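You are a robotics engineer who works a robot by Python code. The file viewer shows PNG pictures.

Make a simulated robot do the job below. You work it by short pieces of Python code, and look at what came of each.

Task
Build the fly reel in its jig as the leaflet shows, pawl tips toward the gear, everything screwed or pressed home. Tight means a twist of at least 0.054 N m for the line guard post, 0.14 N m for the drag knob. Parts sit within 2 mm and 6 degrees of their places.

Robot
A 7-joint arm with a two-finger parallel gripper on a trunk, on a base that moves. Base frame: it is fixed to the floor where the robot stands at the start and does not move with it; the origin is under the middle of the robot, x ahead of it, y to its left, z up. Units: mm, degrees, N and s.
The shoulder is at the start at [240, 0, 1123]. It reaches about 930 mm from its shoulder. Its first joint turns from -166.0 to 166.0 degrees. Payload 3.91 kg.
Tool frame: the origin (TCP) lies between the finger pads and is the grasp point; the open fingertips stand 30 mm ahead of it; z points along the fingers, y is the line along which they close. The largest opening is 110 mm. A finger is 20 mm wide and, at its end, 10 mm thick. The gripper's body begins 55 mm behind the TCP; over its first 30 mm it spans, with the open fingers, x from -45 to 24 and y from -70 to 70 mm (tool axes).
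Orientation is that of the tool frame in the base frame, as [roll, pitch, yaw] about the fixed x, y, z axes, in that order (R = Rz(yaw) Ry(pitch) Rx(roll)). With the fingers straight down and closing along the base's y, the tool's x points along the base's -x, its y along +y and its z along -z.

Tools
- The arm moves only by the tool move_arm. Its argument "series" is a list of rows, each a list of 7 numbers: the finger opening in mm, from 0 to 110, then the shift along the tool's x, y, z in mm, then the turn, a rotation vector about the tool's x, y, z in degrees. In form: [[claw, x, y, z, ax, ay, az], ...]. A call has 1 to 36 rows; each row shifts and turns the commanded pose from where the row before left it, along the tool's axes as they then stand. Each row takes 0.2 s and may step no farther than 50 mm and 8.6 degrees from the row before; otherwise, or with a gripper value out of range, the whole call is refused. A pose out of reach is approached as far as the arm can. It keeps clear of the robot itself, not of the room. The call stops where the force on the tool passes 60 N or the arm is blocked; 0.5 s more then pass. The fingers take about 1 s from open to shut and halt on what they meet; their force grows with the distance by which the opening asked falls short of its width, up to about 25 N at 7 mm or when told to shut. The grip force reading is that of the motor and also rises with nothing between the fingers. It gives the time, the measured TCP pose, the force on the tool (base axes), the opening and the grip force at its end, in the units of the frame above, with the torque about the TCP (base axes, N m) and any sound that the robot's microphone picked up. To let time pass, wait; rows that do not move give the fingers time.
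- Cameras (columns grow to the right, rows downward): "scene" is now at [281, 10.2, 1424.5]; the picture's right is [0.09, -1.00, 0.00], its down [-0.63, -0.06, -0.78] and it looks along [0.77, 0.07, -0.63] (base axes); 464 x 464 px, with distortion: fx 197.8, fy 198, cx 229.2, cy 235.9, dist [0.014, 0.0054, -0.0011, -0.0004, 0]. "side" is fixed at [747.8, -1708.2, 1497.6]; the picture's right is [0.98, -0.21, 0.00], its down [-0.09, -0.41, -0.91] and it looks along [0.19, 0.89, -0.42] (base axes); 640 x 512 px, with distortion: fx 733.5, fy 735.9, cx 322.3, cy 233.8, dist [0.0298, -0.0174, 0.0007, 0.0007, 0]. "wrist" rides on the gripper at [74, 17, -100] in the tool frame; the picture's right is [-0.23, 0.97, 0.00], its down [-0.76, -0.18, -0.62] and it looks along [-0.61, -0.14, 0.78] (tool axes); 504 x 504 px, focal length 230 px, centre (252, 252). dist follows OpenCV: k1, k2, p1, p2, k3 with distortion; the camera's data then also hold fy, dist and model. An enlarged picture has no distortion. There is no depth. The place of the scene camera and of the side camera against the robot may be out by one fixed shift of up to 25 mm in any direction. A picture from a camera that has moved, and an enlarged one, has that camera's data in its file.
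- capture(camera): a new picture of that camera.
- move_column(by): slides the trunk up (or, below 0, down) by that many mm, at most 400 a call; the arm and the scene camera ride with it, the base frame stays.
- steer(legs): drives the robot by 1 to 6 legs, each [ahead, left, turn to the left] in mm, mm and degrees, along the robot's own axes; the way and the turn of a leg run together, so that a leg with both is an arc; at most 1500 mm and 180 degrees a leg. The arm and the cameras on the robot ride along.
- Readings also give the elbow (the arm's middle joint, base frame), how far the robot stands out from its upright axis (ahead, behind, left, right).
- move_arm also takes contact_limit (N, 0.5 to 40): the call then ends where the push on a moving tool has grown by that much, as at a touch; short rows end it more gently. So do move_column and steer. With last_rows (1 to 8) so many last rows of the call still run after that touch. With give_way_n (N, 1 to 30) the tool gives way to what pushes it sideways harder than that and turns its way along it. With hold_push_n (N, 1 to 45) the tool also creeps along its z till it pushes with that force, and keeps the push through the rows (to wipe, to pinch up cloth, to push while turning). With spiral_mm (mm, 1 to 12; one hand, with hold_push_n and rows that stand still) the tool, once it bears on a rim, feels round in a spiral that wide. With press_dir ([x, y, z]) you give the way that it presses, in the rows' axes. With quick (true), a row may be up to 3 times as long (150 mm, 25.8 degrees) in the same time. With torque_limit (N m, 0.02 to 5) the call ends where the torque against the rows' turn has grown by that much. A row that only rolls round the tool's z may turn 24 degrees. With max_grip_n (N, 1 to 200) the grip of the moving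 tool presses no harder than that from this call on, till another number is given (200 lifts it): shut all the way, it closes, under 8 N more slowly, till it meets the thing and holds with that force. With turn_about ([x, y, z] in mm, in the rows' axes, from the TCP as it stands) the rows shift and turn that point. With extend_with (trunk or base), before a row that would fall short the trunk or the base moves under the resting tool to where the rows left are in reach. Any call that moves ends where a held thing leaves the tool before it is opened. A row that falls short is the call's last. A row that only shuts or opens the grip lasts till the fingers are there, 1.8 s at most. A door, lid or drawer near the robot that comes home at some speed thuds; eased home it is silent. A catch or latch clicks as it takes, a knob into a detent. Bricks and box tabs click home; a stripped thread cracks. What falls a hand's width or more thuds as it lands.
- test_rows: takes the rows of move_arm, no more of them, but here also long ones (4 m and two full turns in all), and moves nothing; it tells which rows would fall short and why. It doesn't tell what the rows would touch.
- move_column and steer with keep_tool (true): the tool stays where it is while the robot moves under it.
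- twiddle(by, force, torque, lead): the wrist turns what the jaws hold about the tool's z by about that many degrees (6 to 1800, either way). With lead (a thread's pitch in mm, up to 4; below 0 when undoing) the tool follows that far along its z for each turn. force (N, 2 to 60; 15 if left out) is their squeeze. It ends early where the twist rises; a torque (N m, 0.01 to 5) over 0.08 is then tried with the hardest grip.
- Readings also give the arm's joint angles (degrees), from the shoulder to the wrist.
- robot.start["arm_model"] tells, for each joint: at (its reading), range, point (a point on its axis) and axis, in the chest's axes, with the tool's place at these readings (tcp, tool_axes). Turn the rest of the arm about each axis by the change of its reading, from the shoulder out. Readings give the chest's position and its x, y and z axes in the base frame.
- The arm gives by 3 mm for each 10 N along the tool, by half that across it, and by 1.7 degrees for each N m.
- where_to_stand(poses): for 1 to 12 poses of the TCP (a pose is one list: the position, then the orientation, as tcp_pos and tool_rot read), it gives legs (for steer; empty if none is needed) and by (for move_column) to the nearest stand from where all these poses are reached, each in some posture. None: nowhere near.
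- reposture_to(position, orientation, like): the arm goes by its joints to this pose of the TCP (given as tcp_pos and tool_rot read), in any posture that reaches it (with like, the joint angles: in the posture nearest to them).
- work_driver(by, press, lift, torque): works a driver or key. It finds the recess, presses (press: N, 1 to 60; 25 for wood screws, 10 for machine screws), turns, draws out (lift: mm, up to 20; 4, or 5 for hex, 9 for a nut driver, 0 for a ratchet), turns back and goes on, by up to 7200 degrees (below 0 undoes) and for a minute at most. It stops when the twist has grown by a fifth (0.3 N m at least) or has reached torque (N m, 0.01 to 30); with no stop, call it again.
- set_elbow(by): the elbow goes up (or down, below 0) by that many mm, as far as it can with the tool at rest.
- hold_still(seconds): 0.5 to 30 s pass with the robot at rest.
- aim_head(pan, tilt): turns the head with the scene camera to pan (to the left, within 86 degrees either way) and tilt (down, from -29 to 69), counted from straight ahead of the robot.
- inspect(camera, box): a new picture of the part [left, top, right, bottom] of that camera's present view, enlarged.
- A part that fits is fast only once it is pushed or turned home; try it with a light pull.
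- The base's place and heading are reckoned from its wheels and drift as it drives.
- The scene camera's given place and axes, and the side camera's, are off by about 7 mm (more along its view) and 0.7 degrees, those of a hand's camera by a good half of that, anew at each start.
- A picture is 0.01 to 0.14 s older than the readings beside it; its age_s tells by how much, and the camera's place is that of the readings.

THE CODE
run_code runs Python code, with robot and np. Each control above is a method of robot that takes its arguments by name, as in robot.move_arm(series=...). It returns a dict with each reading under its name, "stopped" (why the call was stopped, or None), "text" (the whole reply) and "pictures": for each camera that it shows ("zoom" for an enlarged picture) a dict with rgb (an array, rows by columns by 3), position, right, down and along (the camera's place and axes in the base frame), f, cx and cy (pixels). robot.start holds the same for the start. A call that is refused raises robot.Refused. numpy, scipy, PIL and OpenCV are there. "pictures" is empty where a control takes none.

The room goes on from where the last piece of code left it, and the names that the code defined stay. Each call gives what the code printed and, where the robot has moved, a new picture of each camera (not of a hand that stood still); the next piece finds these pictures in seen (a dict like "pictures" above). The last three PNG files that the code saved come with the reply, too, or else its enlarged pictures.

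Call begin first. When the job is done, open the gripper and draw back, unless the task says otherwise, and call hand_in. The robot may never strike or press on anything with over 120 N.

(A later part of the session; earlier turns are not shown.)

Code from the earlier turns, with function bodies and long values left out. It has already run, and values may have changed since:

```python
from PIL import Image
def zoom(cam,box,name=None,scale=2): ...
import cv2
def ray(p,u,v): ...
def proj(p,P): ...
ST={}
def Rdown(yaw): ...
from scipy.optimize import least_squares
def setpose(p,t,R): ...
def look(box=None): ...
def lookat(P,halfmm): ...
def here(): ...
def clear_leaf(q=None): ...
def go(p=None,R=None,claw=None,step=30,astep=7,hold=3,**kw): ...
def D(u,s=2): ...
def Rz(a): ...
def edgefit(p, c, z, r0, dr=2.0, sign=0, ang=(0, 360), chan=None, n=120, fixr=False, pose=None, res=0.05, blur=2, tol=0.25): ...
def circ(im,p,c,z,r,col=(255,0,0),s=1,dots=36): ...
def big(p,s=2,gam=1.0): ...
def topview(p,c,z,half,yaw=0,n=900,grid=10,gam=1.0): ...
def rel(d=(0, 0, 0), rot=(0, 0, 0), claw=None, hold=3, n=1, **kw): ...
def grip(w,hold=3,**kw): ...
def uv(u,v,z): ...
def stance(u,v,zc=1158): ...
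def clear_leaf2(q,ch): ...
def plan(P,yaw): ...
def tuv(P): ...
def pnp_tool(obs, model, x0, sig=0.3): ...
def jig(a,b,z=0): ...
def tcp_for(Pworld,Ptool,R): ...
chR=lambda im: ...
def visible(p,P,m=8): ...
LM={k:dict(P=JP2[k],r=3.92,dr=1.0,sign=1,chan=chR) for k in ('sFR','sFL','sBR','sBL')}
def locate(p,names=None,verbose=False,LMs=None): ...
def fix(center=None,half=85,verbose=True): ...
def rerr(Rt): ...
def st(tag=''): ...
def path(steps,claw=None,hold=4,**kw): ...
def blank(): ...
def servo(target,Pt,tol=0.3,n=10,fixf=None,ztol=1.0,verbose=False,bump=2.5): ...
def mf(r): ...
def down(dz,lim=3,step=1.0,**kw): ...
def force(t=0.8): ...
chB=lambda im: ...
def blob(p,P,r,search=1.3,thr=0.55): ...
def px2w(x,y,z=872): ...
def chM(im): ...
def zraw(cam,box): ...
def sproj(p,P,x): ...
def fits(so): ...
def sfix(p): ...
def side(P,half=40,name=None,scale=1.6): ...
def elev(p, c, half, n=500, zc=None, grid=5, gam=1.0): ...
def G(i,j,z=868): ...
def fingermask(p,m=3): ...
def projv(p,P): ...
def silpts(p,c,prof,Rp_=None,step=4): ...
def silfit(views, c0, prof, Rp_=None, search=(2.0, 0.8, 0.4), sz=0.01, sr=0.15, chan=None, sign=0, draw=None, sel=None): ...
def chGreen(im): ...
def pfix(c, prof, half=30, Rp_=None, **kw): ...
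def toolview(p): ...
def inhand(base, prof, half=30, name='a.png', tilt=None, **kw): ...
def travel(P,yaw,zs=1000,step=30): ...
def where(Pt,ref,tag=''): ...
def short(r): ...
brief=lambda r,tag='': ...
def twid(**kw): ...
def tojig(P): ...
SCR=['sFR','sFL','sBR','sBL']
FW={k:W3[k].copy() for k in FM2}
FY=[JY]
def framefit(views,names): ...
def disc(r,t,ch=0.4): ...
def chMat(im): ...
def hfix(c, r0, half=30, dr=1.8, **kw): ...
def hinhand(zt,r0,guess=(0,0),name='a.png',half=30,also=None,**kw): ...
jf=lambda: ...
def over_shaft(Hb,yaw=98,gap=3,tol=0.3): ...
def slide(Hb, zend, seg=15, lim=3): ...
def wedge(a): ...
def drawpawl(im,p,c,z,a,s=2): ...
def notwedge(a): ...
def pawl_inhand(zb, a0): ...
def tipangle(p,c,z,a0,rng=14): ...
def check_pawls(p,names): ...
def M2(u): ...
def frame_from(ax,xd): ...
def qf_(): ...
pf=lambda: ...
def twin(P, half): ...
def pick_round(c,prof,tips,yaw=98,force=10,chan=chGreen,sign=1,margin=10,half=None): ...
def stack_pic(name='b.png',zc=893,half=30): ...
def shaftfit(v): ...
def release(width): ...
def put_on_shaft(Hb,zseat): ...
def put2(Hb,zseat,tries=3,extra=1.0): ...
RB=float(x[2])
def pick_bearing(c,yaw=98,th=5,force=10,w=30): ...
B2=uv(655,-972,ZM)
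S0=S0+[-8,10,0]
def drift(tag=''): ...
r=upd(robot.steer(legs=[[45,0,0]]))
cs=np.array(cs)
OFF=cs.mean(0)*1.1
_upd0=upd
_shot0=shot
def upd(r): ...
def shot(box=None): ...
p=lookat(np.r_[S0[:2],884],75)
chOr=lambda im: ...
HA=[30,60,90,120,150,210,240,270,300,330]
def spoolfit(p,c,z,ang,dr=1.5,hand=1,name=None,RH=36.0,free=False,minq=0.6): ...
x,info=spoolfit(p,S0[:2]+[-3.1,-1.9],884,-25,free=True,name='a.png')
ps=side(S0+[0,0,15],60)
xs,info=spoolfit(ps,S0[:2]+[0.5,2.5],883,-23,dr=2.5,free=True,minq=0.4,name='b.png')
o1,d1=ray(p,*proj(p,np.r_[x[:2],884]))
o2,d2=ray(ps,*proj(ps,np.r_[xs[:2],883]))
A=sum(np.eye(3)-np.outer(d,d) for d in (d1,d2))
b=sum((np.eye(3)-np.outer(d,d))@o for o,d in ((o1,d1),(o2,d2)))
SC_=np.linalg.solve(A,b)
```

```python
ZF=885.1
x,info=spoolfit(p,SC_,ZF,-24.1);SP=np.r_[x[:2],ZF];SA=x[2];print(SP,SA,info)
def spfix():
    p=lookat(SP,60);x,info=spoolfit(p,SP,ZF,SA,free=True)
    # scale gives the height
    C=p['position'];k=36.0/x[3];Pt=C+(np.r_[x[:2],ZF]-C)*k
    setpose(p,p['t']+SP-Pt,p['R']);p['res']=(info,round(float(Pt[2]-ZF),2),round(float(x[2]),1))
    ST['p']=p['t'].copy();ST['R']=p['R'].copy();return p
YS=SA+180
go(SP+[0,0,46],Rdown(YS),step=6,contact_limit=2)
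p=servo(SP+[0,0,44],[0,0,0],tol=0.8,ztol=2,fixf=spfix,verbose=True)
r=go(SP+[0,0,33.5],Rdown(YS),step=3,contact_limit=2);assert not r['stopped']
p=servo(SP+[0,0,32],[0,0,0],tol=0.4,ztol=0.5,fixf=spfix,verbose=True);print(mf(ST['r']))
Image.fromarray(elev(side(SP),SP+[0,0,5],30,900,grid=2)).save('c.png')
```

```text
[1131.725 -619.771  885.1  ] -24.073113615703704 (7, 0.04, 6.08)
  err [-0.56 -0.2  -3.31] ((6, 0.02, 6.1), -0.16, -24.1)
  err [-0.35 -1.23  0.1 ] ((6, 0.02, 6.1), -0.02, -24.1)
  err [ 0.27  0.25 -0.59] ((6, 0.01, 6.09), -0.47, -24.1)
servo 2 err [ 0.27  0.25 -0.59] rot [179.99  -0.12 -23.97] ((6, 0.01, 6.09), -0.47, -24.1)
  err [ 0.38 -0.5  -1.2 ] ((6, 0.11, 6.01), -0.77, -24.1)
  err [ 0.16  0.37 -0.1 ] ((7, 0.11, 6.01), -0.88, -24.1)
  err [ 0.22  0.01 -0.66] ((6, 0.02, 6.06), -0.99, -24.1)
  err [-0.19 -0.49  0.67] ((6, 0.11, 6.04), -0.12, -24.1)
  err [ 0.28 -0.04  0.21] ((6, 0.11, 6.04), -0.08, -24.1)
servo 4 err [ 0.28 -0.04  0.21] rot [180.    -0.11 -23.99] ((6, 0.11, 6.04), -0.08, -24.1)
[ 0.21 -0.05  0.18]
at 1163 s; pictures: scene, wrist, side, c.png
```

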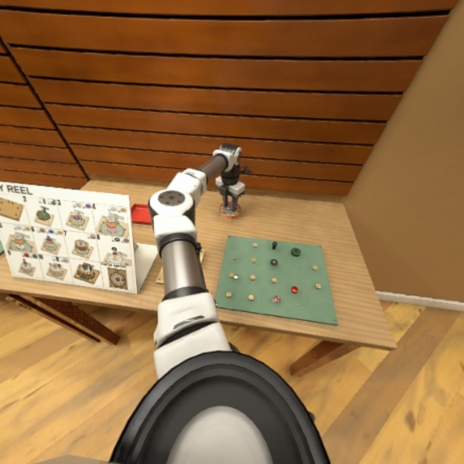

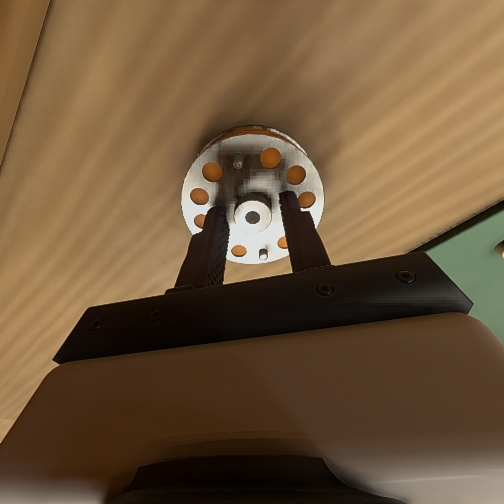

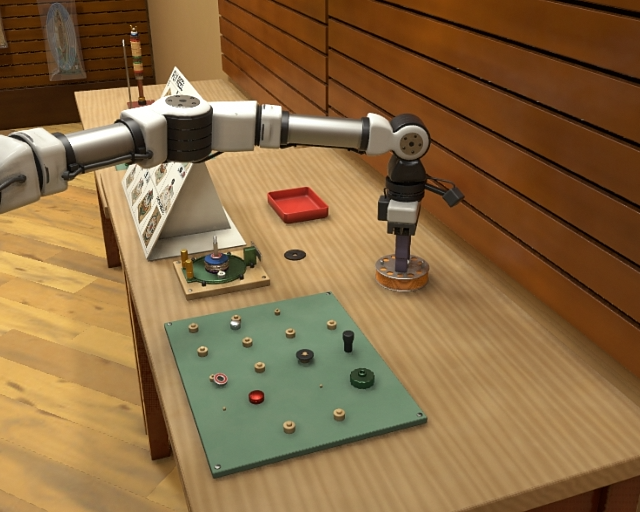

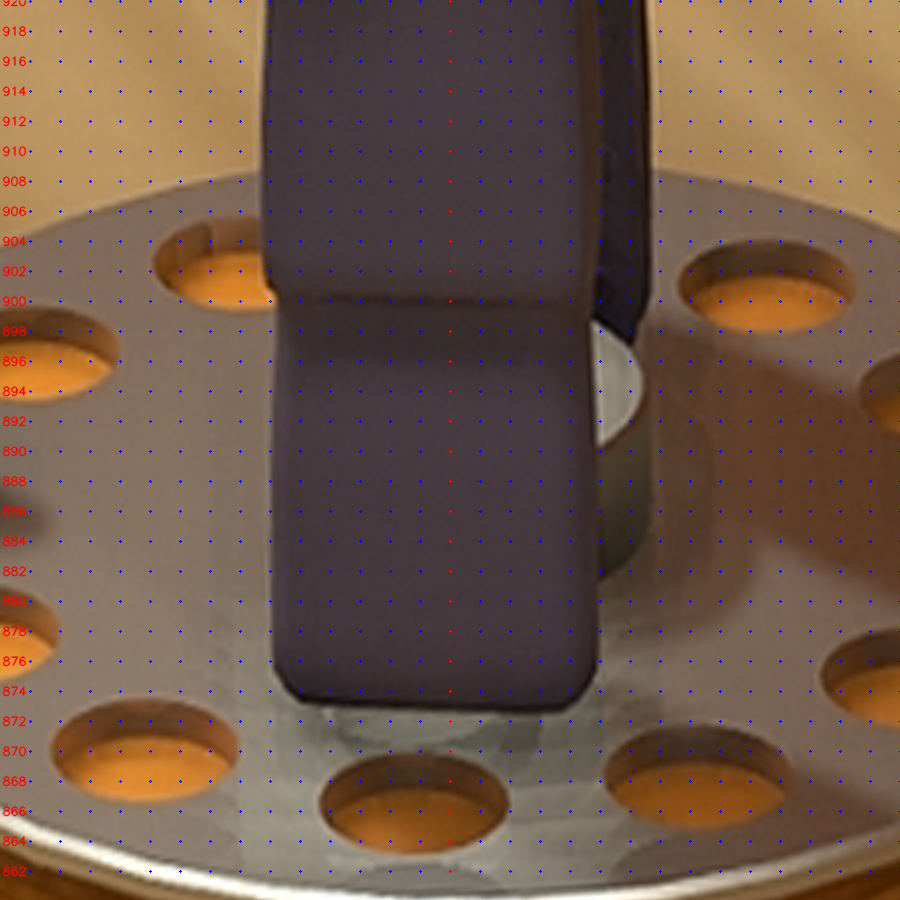

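```python
grip(29);grip(0,max_grip_n=6);r=grip(0,max_grip_n=20);brief(r)
p=spfix();print(p['t']-SP,p['res'])
path([(0,0,1.5)]*5+[(0,0,4)]*4,hold=5);brief(ST['r'])
def spool_inhand(z0=31.8,name='a.png'):
    p=toolview(lookat(ST['p']+ST['R']@np.array([0,0,z0]),60))
    x,info=spoolfit(p,[0,0],z0,0,free=True,name=name)
    C=p['position'];Pt=C+(np.r_[x[:2],z0]-C)*36.0/x[3];print('spool in hand',Pt.round(2),round(x[2],2),info)
    return Pt,x[2],p
HF,HAng,pt=spool_inhand()
for zt in (HF[2]-8.0,HF[2]-8.5,HF[2]-9):
    print(zt,edgefit(pt,HF,zt,4.95,1.0),edgefit(pt,HF,zt,11.9,0.8))
P=ST['p']+ST['R']@HF;Image.fromarray(elev(side(P-[0,0,10],60),P-[0,0,10],55,990,grid=5)).save('c.png')
```

```text
t 1166.3 p [1133.6, -619.4, 917.5] rot [180.0, -0.1, -24.0] F [0.1, 1.0, 0.0] T [0.01, -0.01, 0.0] w 25.2 g 19.5 ['mean force: [0.01, 0.09, -0.3]']
[-0.113  0.135 31.947] ((7, 0.01, 6.08), -0.36, -24.1)
t 1169.2 p [1134.2, -618.9, 940.5] rot [180.0, -0.1, -24.0] F [0.4, 0.3, -0.7] T [0.03, 0.04, 0.01] w 25.2 g 18.9 ['mean force: [0.31, -0.19, -0.84]']
spool in hand [ 0.13  0.09 31.91] 0.11 (7, 0.03, 6.09)
23.913174583961748 (array([-0.142,  0.04 ,  4.96 ]), np.float64(1.0)) (array([-0.305,  0.005, 12.084]), np.float64(0.7416666666666667))
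23.413174583961748 (array([0.142, 0.102, 4.941]), np.float64(1.0)) (array([-0.016,  0.074, 12.035]), np.float64(0.7416666666666667))
22.913174583961748 (array([0.427, 0.165, 4.924]), np.float64(1.0)) (array([ 0.267,  0.149, 11.987]), np.float64(0.7666666666666667))
at 1169 s; pictures: scene, wrist, side, a.png, c.png
```

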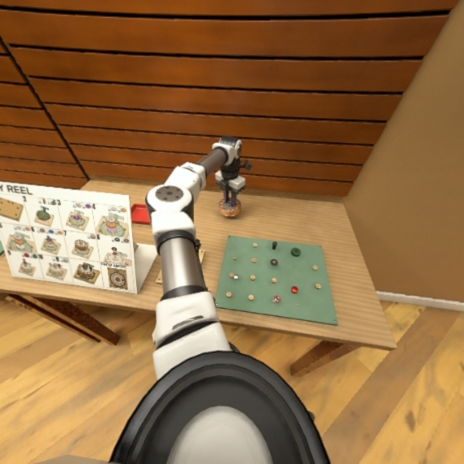

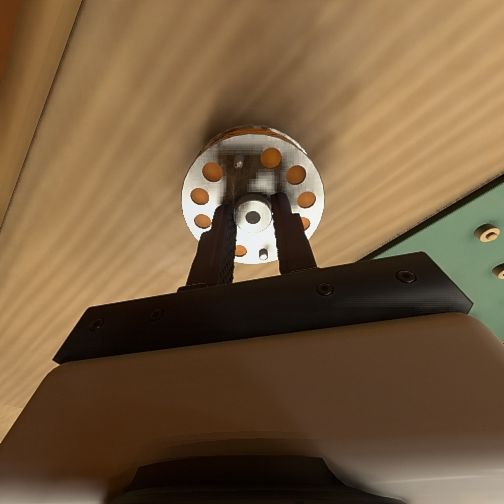

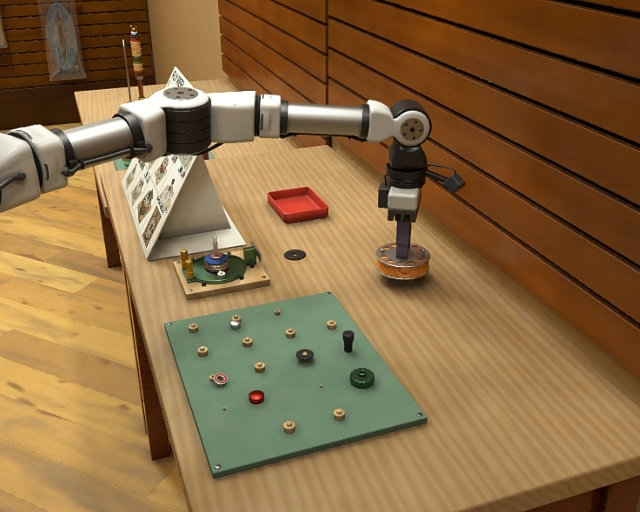

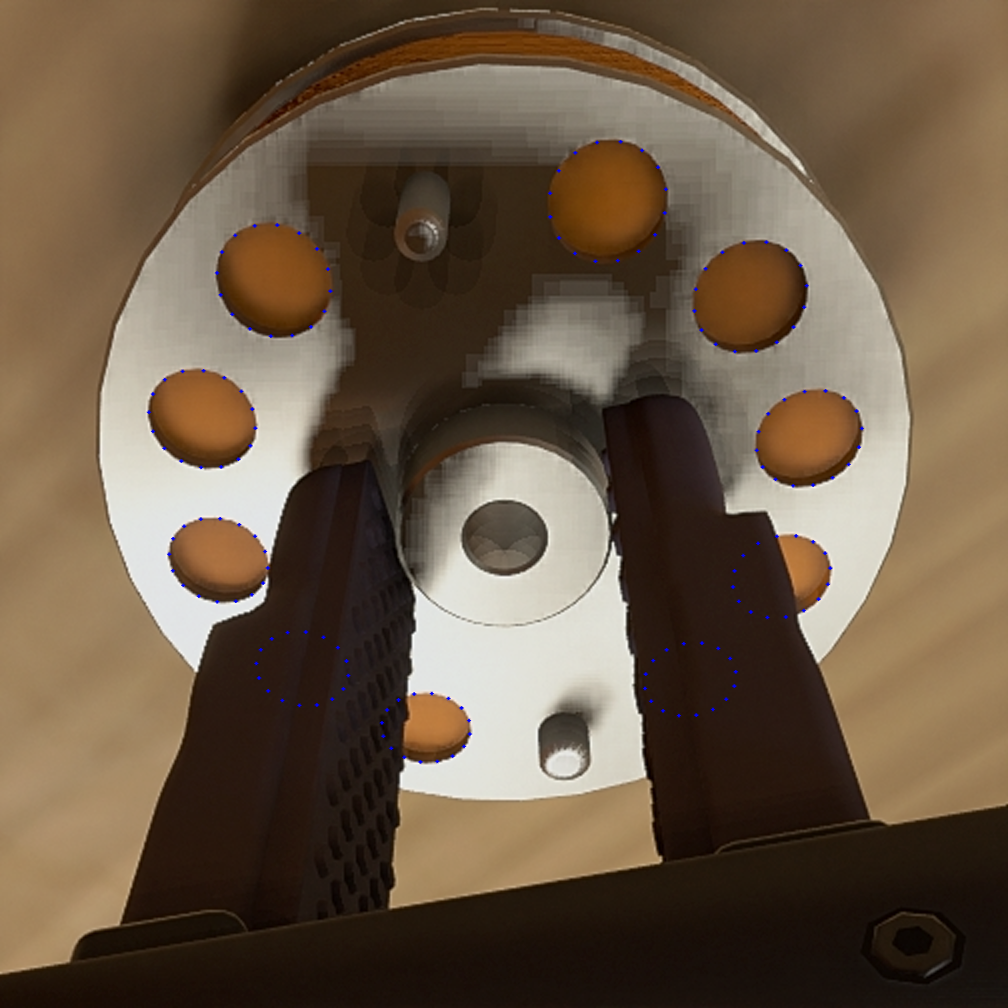

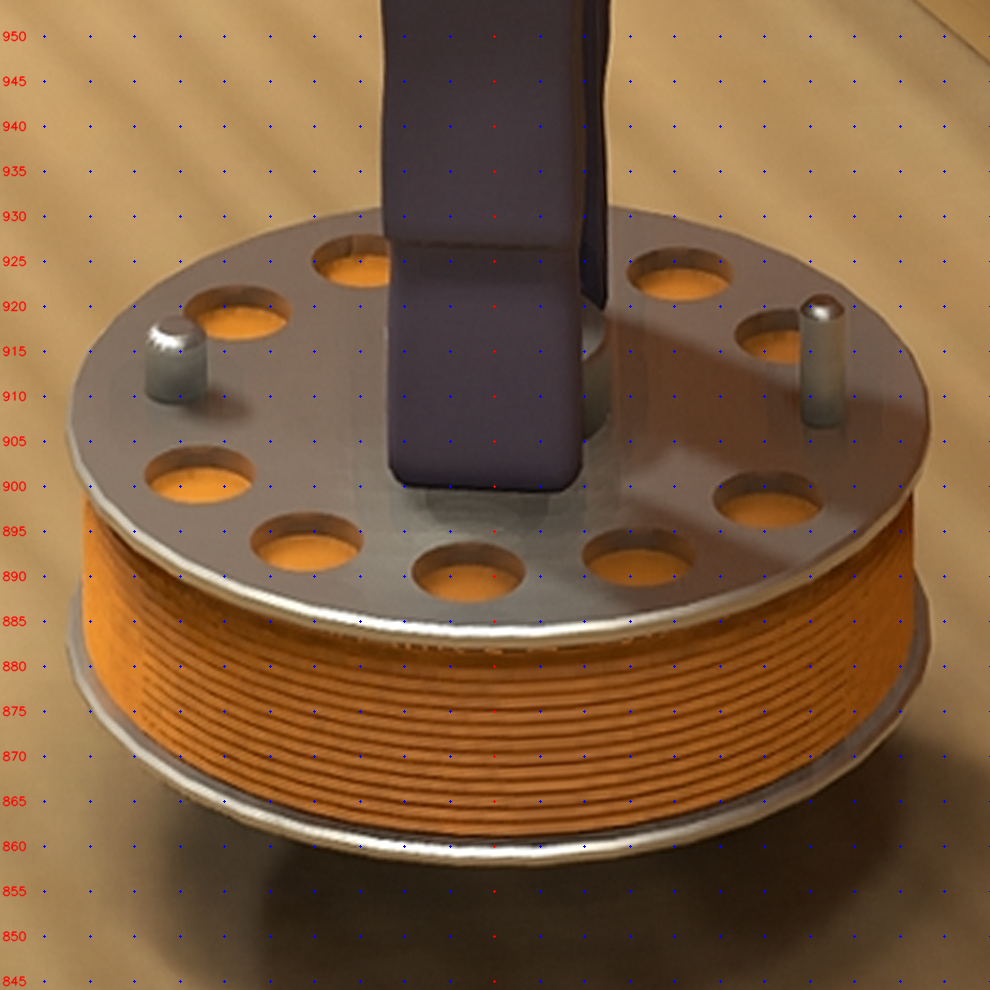

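```python
zoom('scene',[62,236,140,304],'b.png',2)
HB=HF+[0,0,8.0]   # guessed lower end of the bore
s_=FW['shaft']
go([ST['p'][0],ST['p'][1],1030],None,step=12,hold=0)
go([s_[0],s_[1],1030],Rdown(98.9),step=20,astep=4)
HF2,HAng2,pt=spool_inhand()
go([s_[0],s_[1],1008],Rdown(98.9),step=5,contact_limit=3)
p=servo(s_+[0,0,8],HF+[0,0,26],tol=0.5,fixf=jf,verbose=True)
P=np.r_[s_[:2],930];Image.fromarray(elev(side(P,65),P,65,990,grid=5)).save('c.png')
```

```text
spool in hand [ 0.15  0.1  31.86] 0.08 (7, 0.11, 6.05)
  err [ 0.09  1.48 -0.35] {'sFR': 0.02, 'sBR': 0.06}
  err [-0.12  0.1  -0.22] {'sFR': 0.07, 'sBR': 0.08}
servo 1 err [-0.12  0.1  -0.22] rot [179.89   0.11 -81.23] {'sFR': 0.07, 'sBR': 0.08}
at 1178 s; pictures: scene, wrist, side, b.png, a.png, c.png
```

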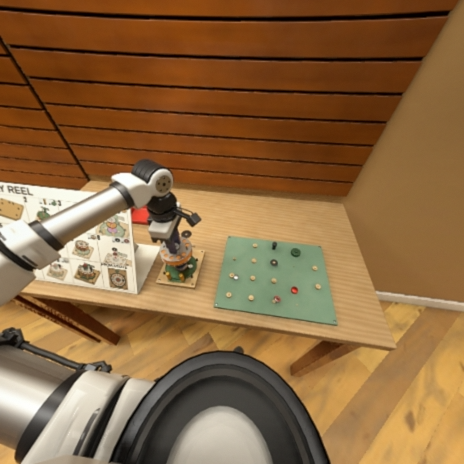

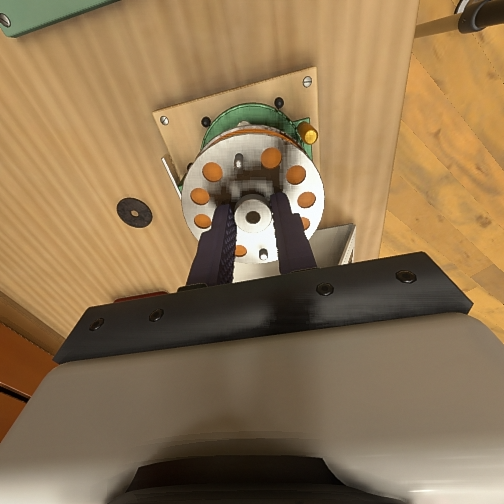

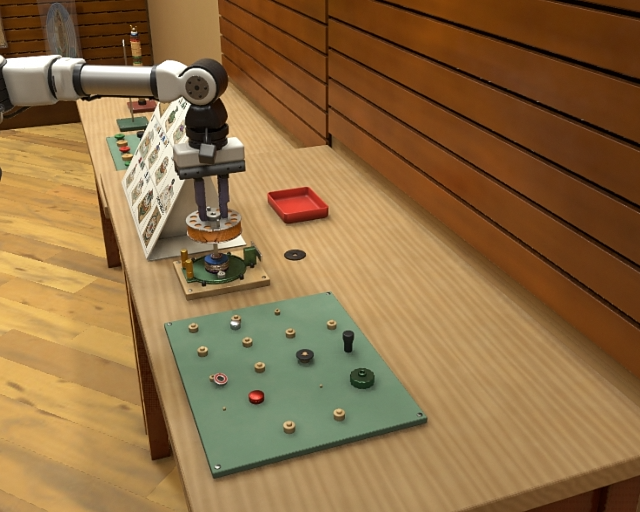

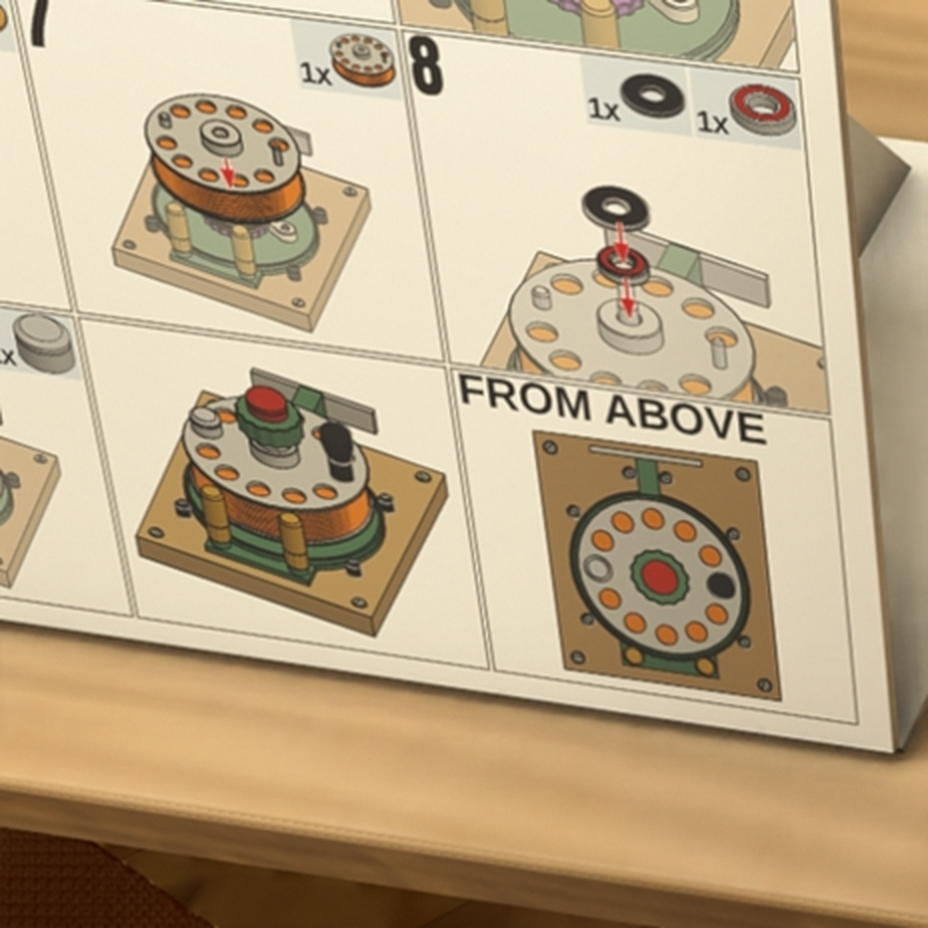

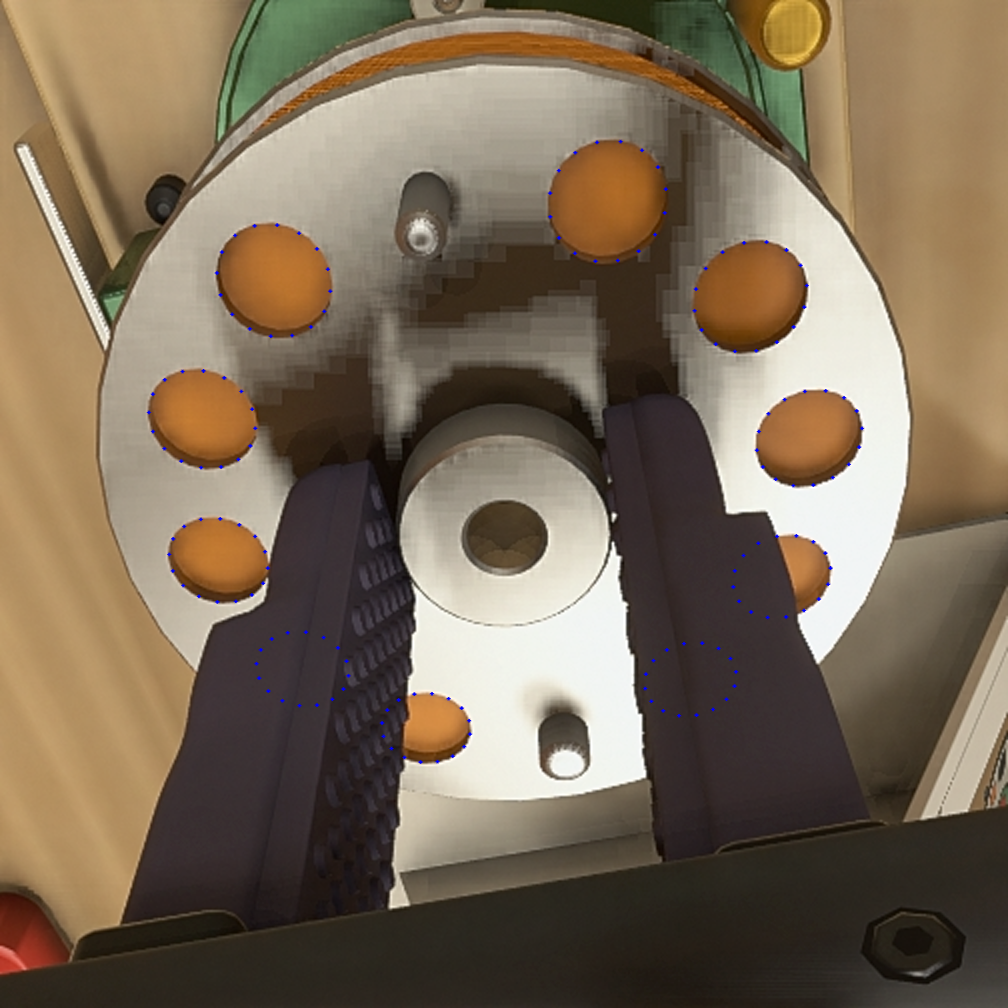

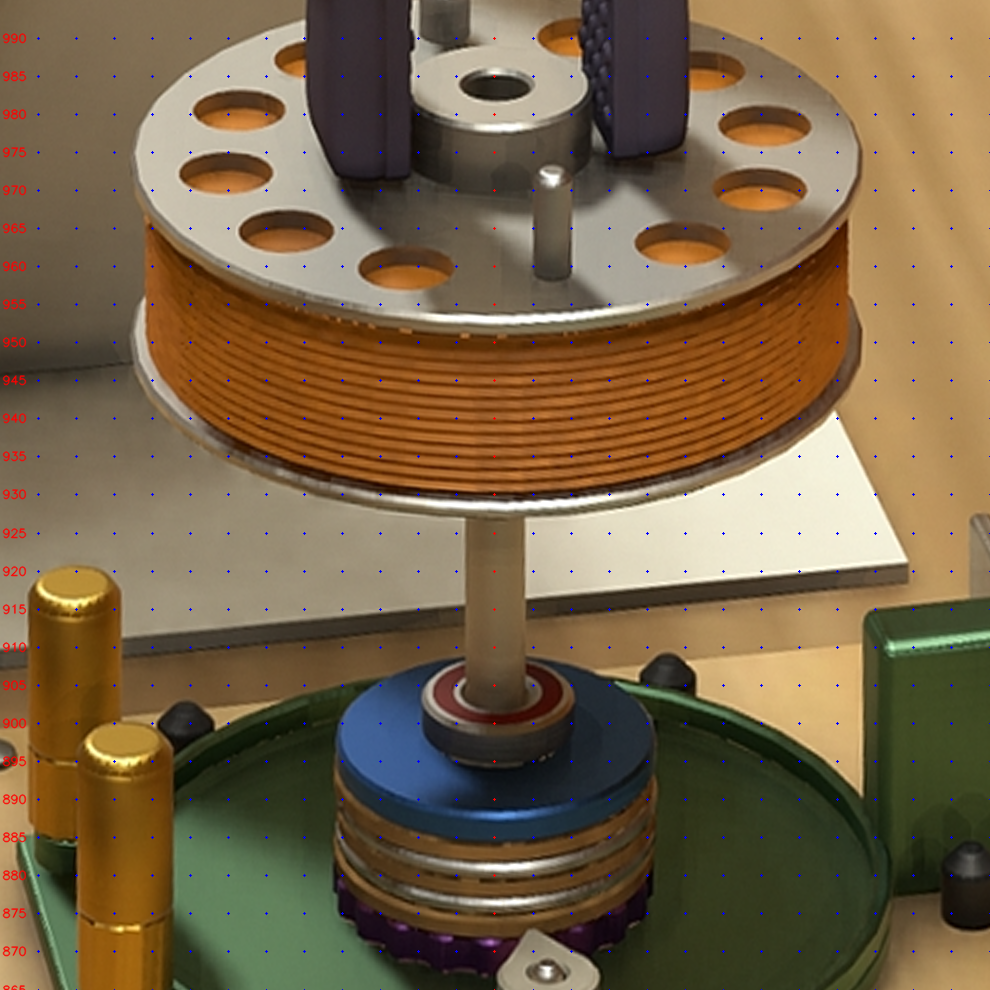

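```python
ok=slide(HB,944);print(ok)
if ok:
    servo(np.r_[s_[:2],943.5],HB,tol=0.3,fixf=jf,bump=1.5,n=5)
    ok=slide(HB,932)
if ok:
    servo(np.r_[s_[:2],931.5],HB,tol=0.25,fixf=jf,bump=1.5,n=6)
    ok=slide(HB,908,seg=9)
print(ok);e=where(HB,s_);print(s_[2]+e[2],mf(ST['r']))
P=np.r_[s_[:2],905];Image.fromarray(elev(side(P,65),P,65,990,grid=5)).save('c.png')
```

```text
z 967.1 off [ 0.12 -0.15] F [-0.1 -0.  -0.8] 2
  z 952.2 off [-0.19 -1.37] F [ 0.1  0.2 -1.2] 2
  z 943.8 off [0.29 0.12] F [ 0.1 -0.2 -1.1] 2
True
servo 5 err [-0.49 -0.34  0.43] rot [179.92   0.1  -81.29] {'sFR': 0.02, 'sBR': 0.02}
  z 943.0 off [0.5  0.33] F [ 0.3 -0.1 -0.9] 2
  z 933.5 off [-0.14 -0.77] F [-0.2 -0.1 -0.7] 2
  z 931.6 off [ 0.02 -0.68] F [-0.2 -0.  -0.4] 2
servo 6 err [ 0.11 -0.4   0.26] rot [179.91   0.13 -81.19] {'sFR': 0.08, 'sBR': 0.1}
  z 931.2 off [-0.08  0.4 ] F [ 0.1  0.2 -1. ] 2
  z 921.9 off [ 0.38 -0.2 ] F [ 0.3 -0.  -0.8] 3
  z 913.8 off [-0.35 -0.23] F [ 0.4  0.1 -0.8] 3
  z 907.7 off [-0.08  0.15] F [-0.2  0.1 -0.8] 2
True
 part-ref [ -0.11   0.15 -33.11] rot [179.9   0.1 -81.3] 2
907.7405447109115 [-0.25  0.09 -0.75]
at 1208 s; pictures: scene, wrist, side, c.png
```

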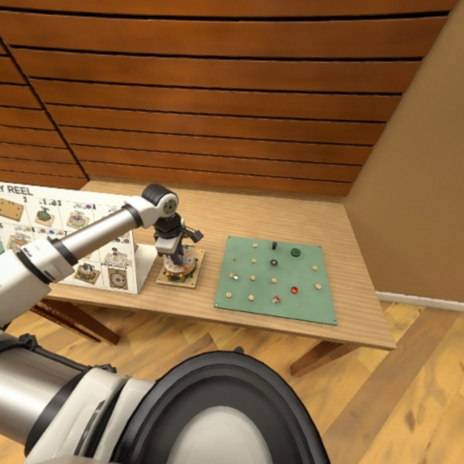

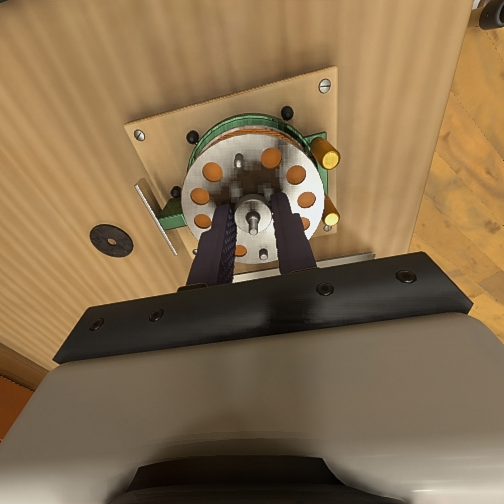

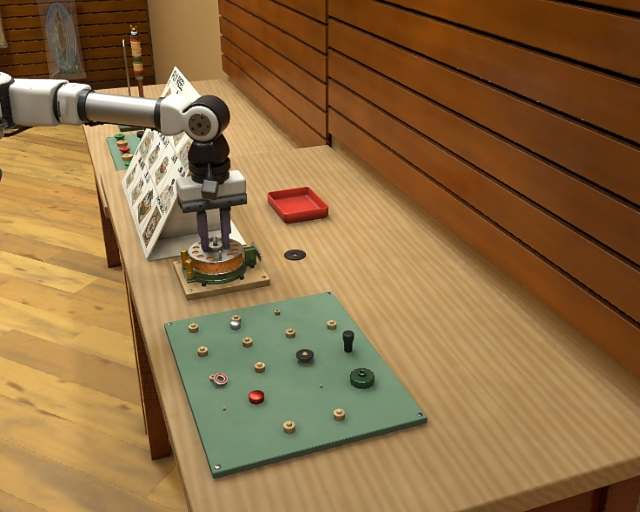

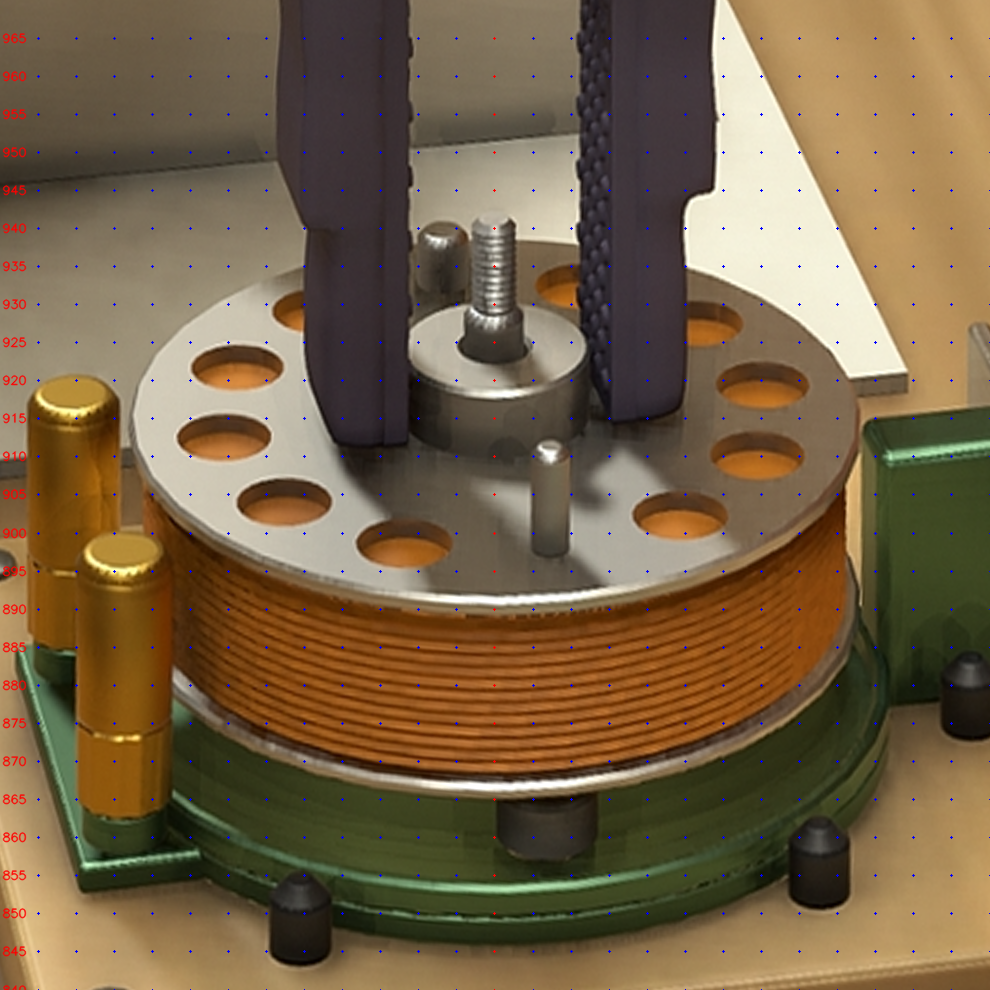

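```python
r=path([(0,0,-0.5)]*14,hold=3,contact_limit=2.5);print(r['stopped'],r['contact_force'])
e=where(HB,s_);print('bore end z',s_[2]+e[2],'flange',s_[2]+e[2]+8,mf(ST['r']))
r=upd(robot.hold_still(seconds=1));print(mf(r))
```

```text
STOPPED stopped in row 9: the force on the tool changed by as much as was asked; the commanded pose now lies on the row's line, as far along as the tool got
stopped in row 9: the force on the tool changed by as much as was asked; the commanded pose now lies on the row's line, as far along as the tool got [-0.3, -0.6, 0.3]
 part-ref [  0.1    0.21 -36.69] rot [179.9   0.1 -81.2] 2
bore end z 904.1580800780903 flange 912.1580800780903 [-0.3 -0.6  0.3]
[-0.02  0.13  0.06]
at 1212 s; pictures: scene, wrist, side, 1890_zoom.png
```

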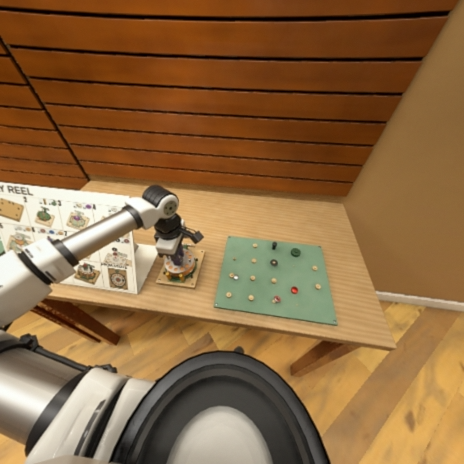

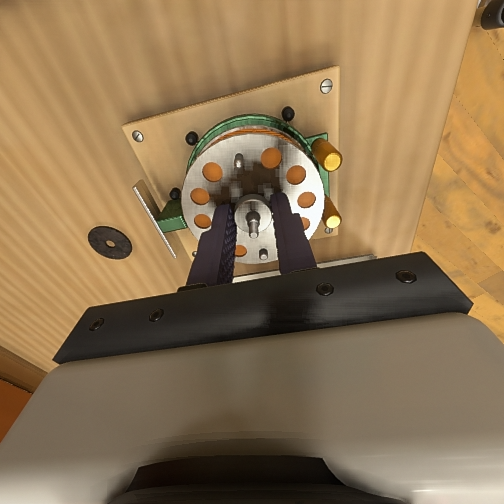

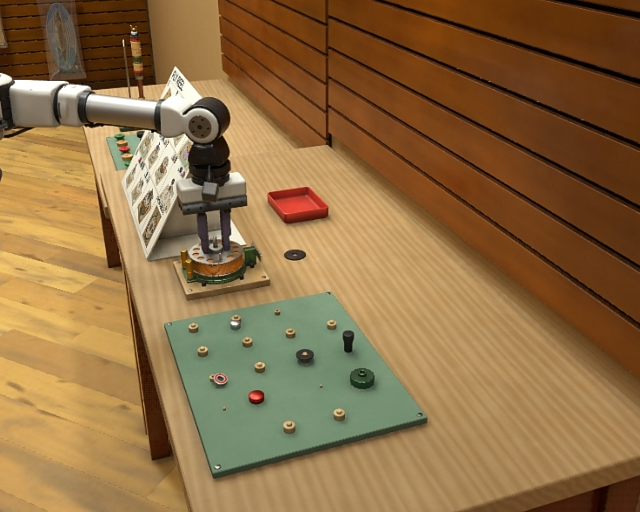

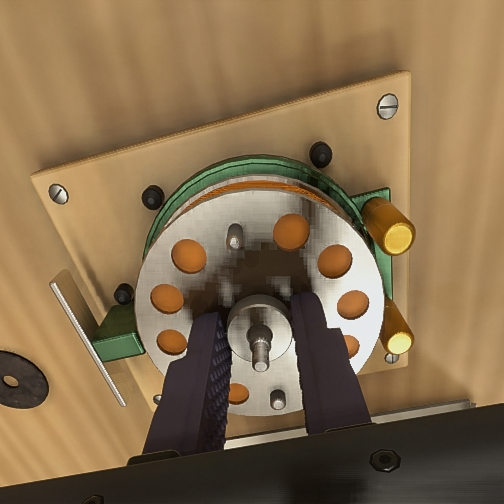

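```python
v=release(33)
ZFL=912.3
def spool_state(v=None,name='a.png'):
    v=v or locate(lookat(jig(0,-5,20),110),SCR)
    x,info=spoolfit(v,FW['shaft'],ZFL,SPS['a'],free=True,name=name,dr=2.5)
    C=v['position'];Pt=C+(np.r_[x[:2],ZFL]-C)*36.0/x[3]
    x,info=spoolfit(v,x,ZFL,x[2]);SPS['c']=np.r_[x[:2],ZFL];SPS['a']=x[2]
    print('spool off',(x[:2]-FW['shaft'][:2]).round(2),'z by scale',Pt[2].round(2),'angle vs frame',round(x[2]-(FY[0]-90),2),info,v['res'])
SPS={'a':-81.1};spool_state(v)
P=np.r_[s_[:2],905];Image.fromarray(elev(side(P,65),P,65,990,grid=5)).save('c.png')
```

```text
t 1212.9 p [812.5, -541.9, 943.8] rot [179.9, 0.1, -81.2] F [-0.2, -0.3, 0.5] T [0.02, 0.01, 0.02] w 33.6 g 0.1 ['mean force: [-0.27, -0.07, 0.15]']
shaft moved [-0.26  0.06] 2.06 1.0 3 True
spool off [-0.42 -0.11] z by scale 912.0 angle vs frame -0.2 (7, 0.04, 6.07) {'sFR': 0.06, 'sFL': 0.09, 'sBR': 0.1}
at 1215 s; pictures: scene, wrist, side, a.png, c.png
```

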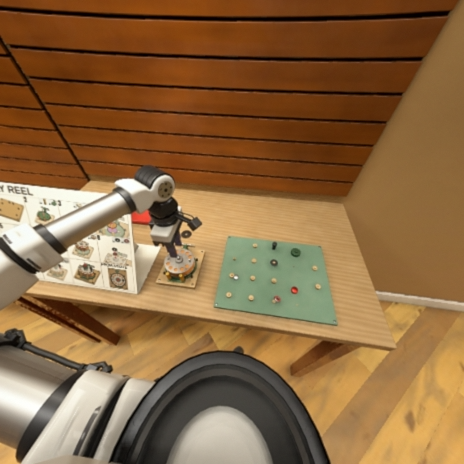

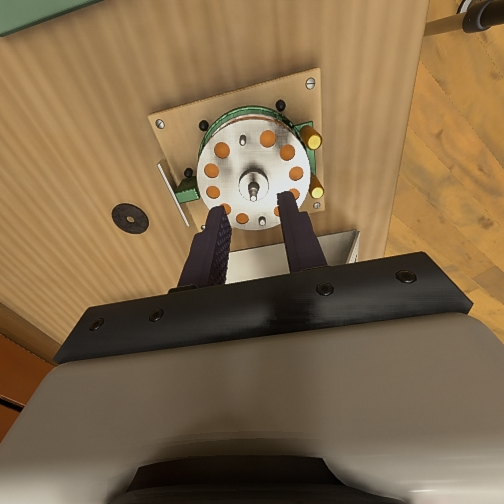

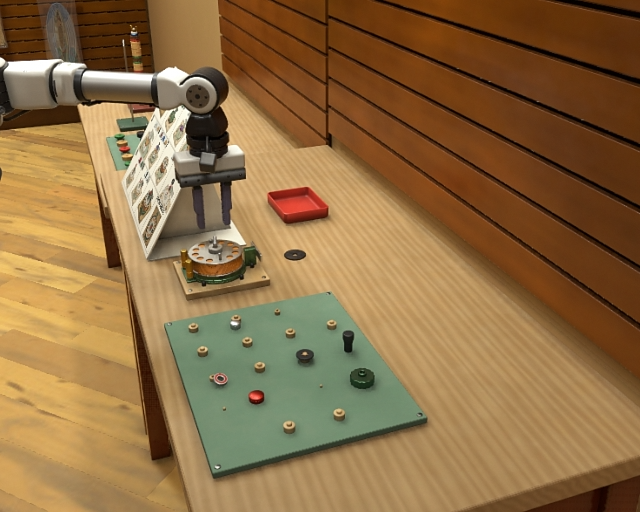

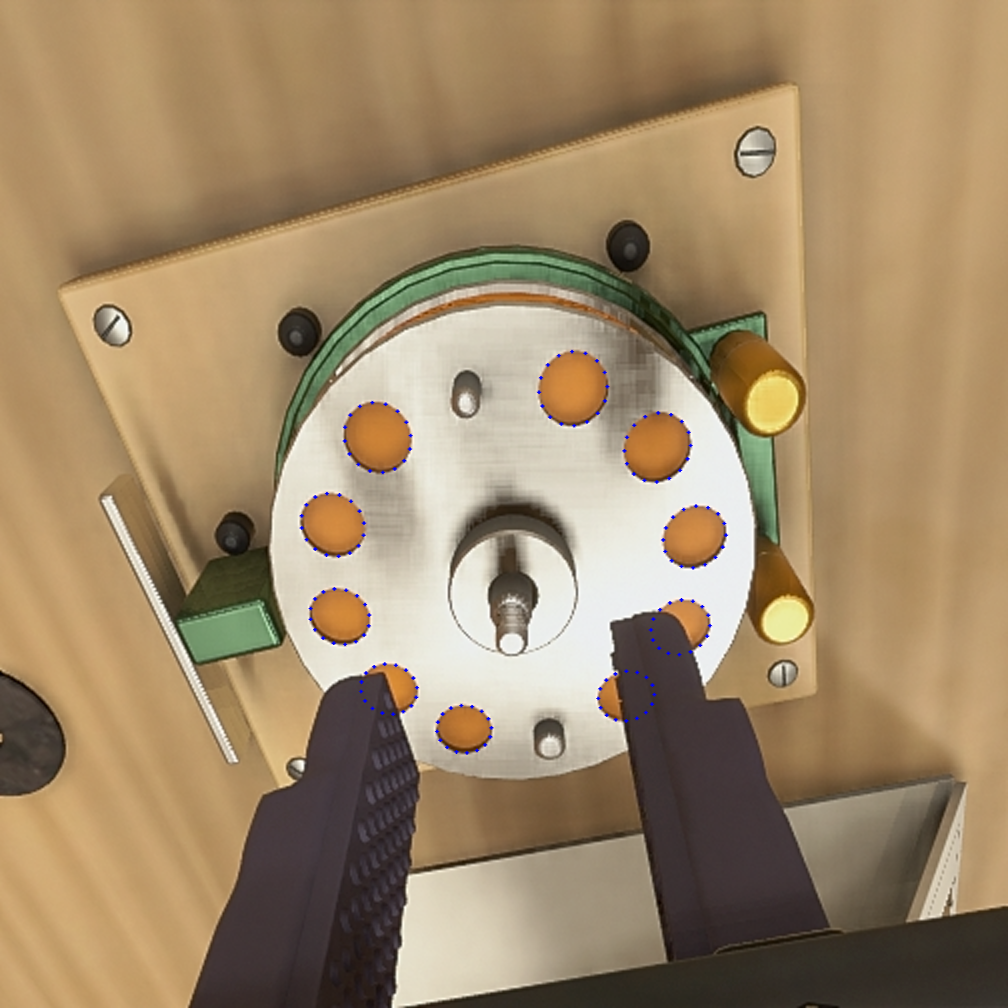

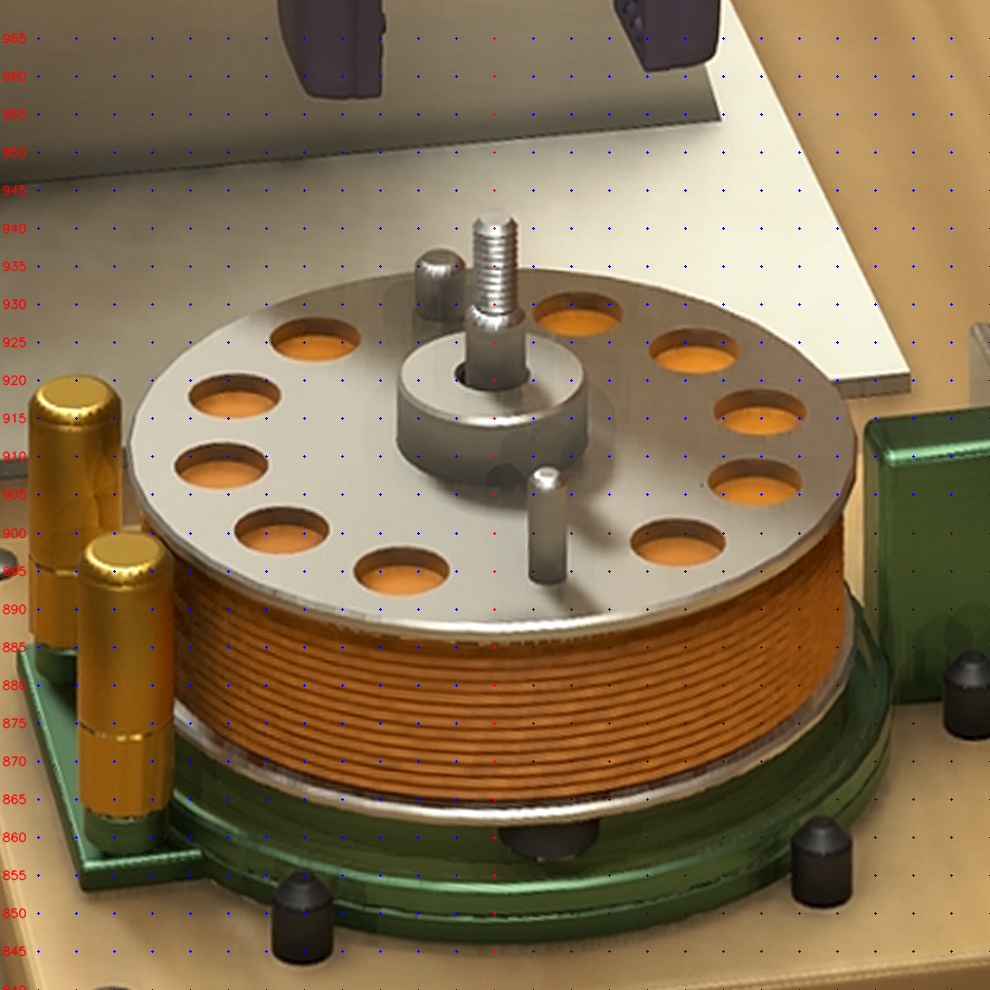

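```python
grip(40)
travel(B2,98,zs=1000);go(B2+[0,0,62],Rdown(98),step=10);print(ST['r']['joint angles'])
pw=lookat(B2+[0,0,7],24);Image.fromarray(big(pw,2,0.8)).save('a.png')
ps=side(B2+[0,0,6])
def ringpts(p,P,half=14):
    u=proj(p,P);k=p['f']/((P-p['position'])@p['along']);im=p['rgb'].astype(np.float32)
    g=(im[...,0]-im[...,1])/(im[...,0]+im[...,1]+20);g=cv2.resize(g,None,fx=4,fy=4,interpolation=cv2.INTER_CUBIC)
    m=(g>0.22).astype(np.uint8);yy,xx=np.mgrid[:m.shape[0],:m.shape[1]];m[np.hypot(xx/4-u[0],yy/4-u[1])>half*k]=0
    cs,h=cv2.findContours(m,cv2.RETR_CCOMP,cv2.CHAIN_APPROX_NONE);cs=sorted(cs,key=cv2.contourArea)[::-1][:2]
    return [((c[::6,0]+0.5)/4-0.5) for c in cs]
def ringfit(views,P0,n0):
    dat=[(p,ringpts(p,P0)) for p in views]
    def f(x):
        n=np.array([x[3],x[4],1.]);n/=np.linalg.norm(n);out=[]
        for p,cs in dat:
            for c,r in zip(cs,(RB,5.85)):
                d=(c[:,0,None]-p['cx'])/p['f']*p['right']+(c[:,1,None]-p['cy'])/p['f']*p['down']+p['along']
                t=((x[:3]-p['position'])@n)/(d@n);Q=p['position']+d*t[:,None]
                out.append(np.linalg.norm(Q-x[:3],axis=1)-r)
        return np.concatenate(out)
    s=least_squares(f,np.r_[P0,n0[:2]/n0[2]],loss='cauchy',f_scale=0.15);n=np.r_[s.x[3:],1];n/=np.linalg.norm(n)
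    print('ring',s.x[:3].round(2),'tilt',np.degrees(np.arccos(n[2])).round(1),'toward',np.degrees(np.arctan2(n[1],n[0])).round(1),'med',np.median(abs(s.fun)).round(2));return s.x[:3],n
n0=np.array([0.3,-0.3,0.9])
cw,nw=ringfit([pw],B2+[0,0,7],n0);cb,nb=ringfit([pw,ps],B2+[0,0,7],n0)
Image.fromarray(topview(pw,B2[:2],877.3,24,0,900,grid=5)).save('b.png');print(G(0,2,0)-B2)
```

```text
[-48.6, 97.3, 96.9, 138.7, 90.3, 79.9, 1.2]
ring [ 788.89 -869.18  876.98] tilt 20.2 toward -45.4 med 0.03
ring [ 788.91 -869.6   877.91] tilt 20.8 toward -41.2 med 0.07
[  -9.51    7.   -869.1 ]
at 1222 s; pictures: scene, wrist, side, a.png, b.png
```

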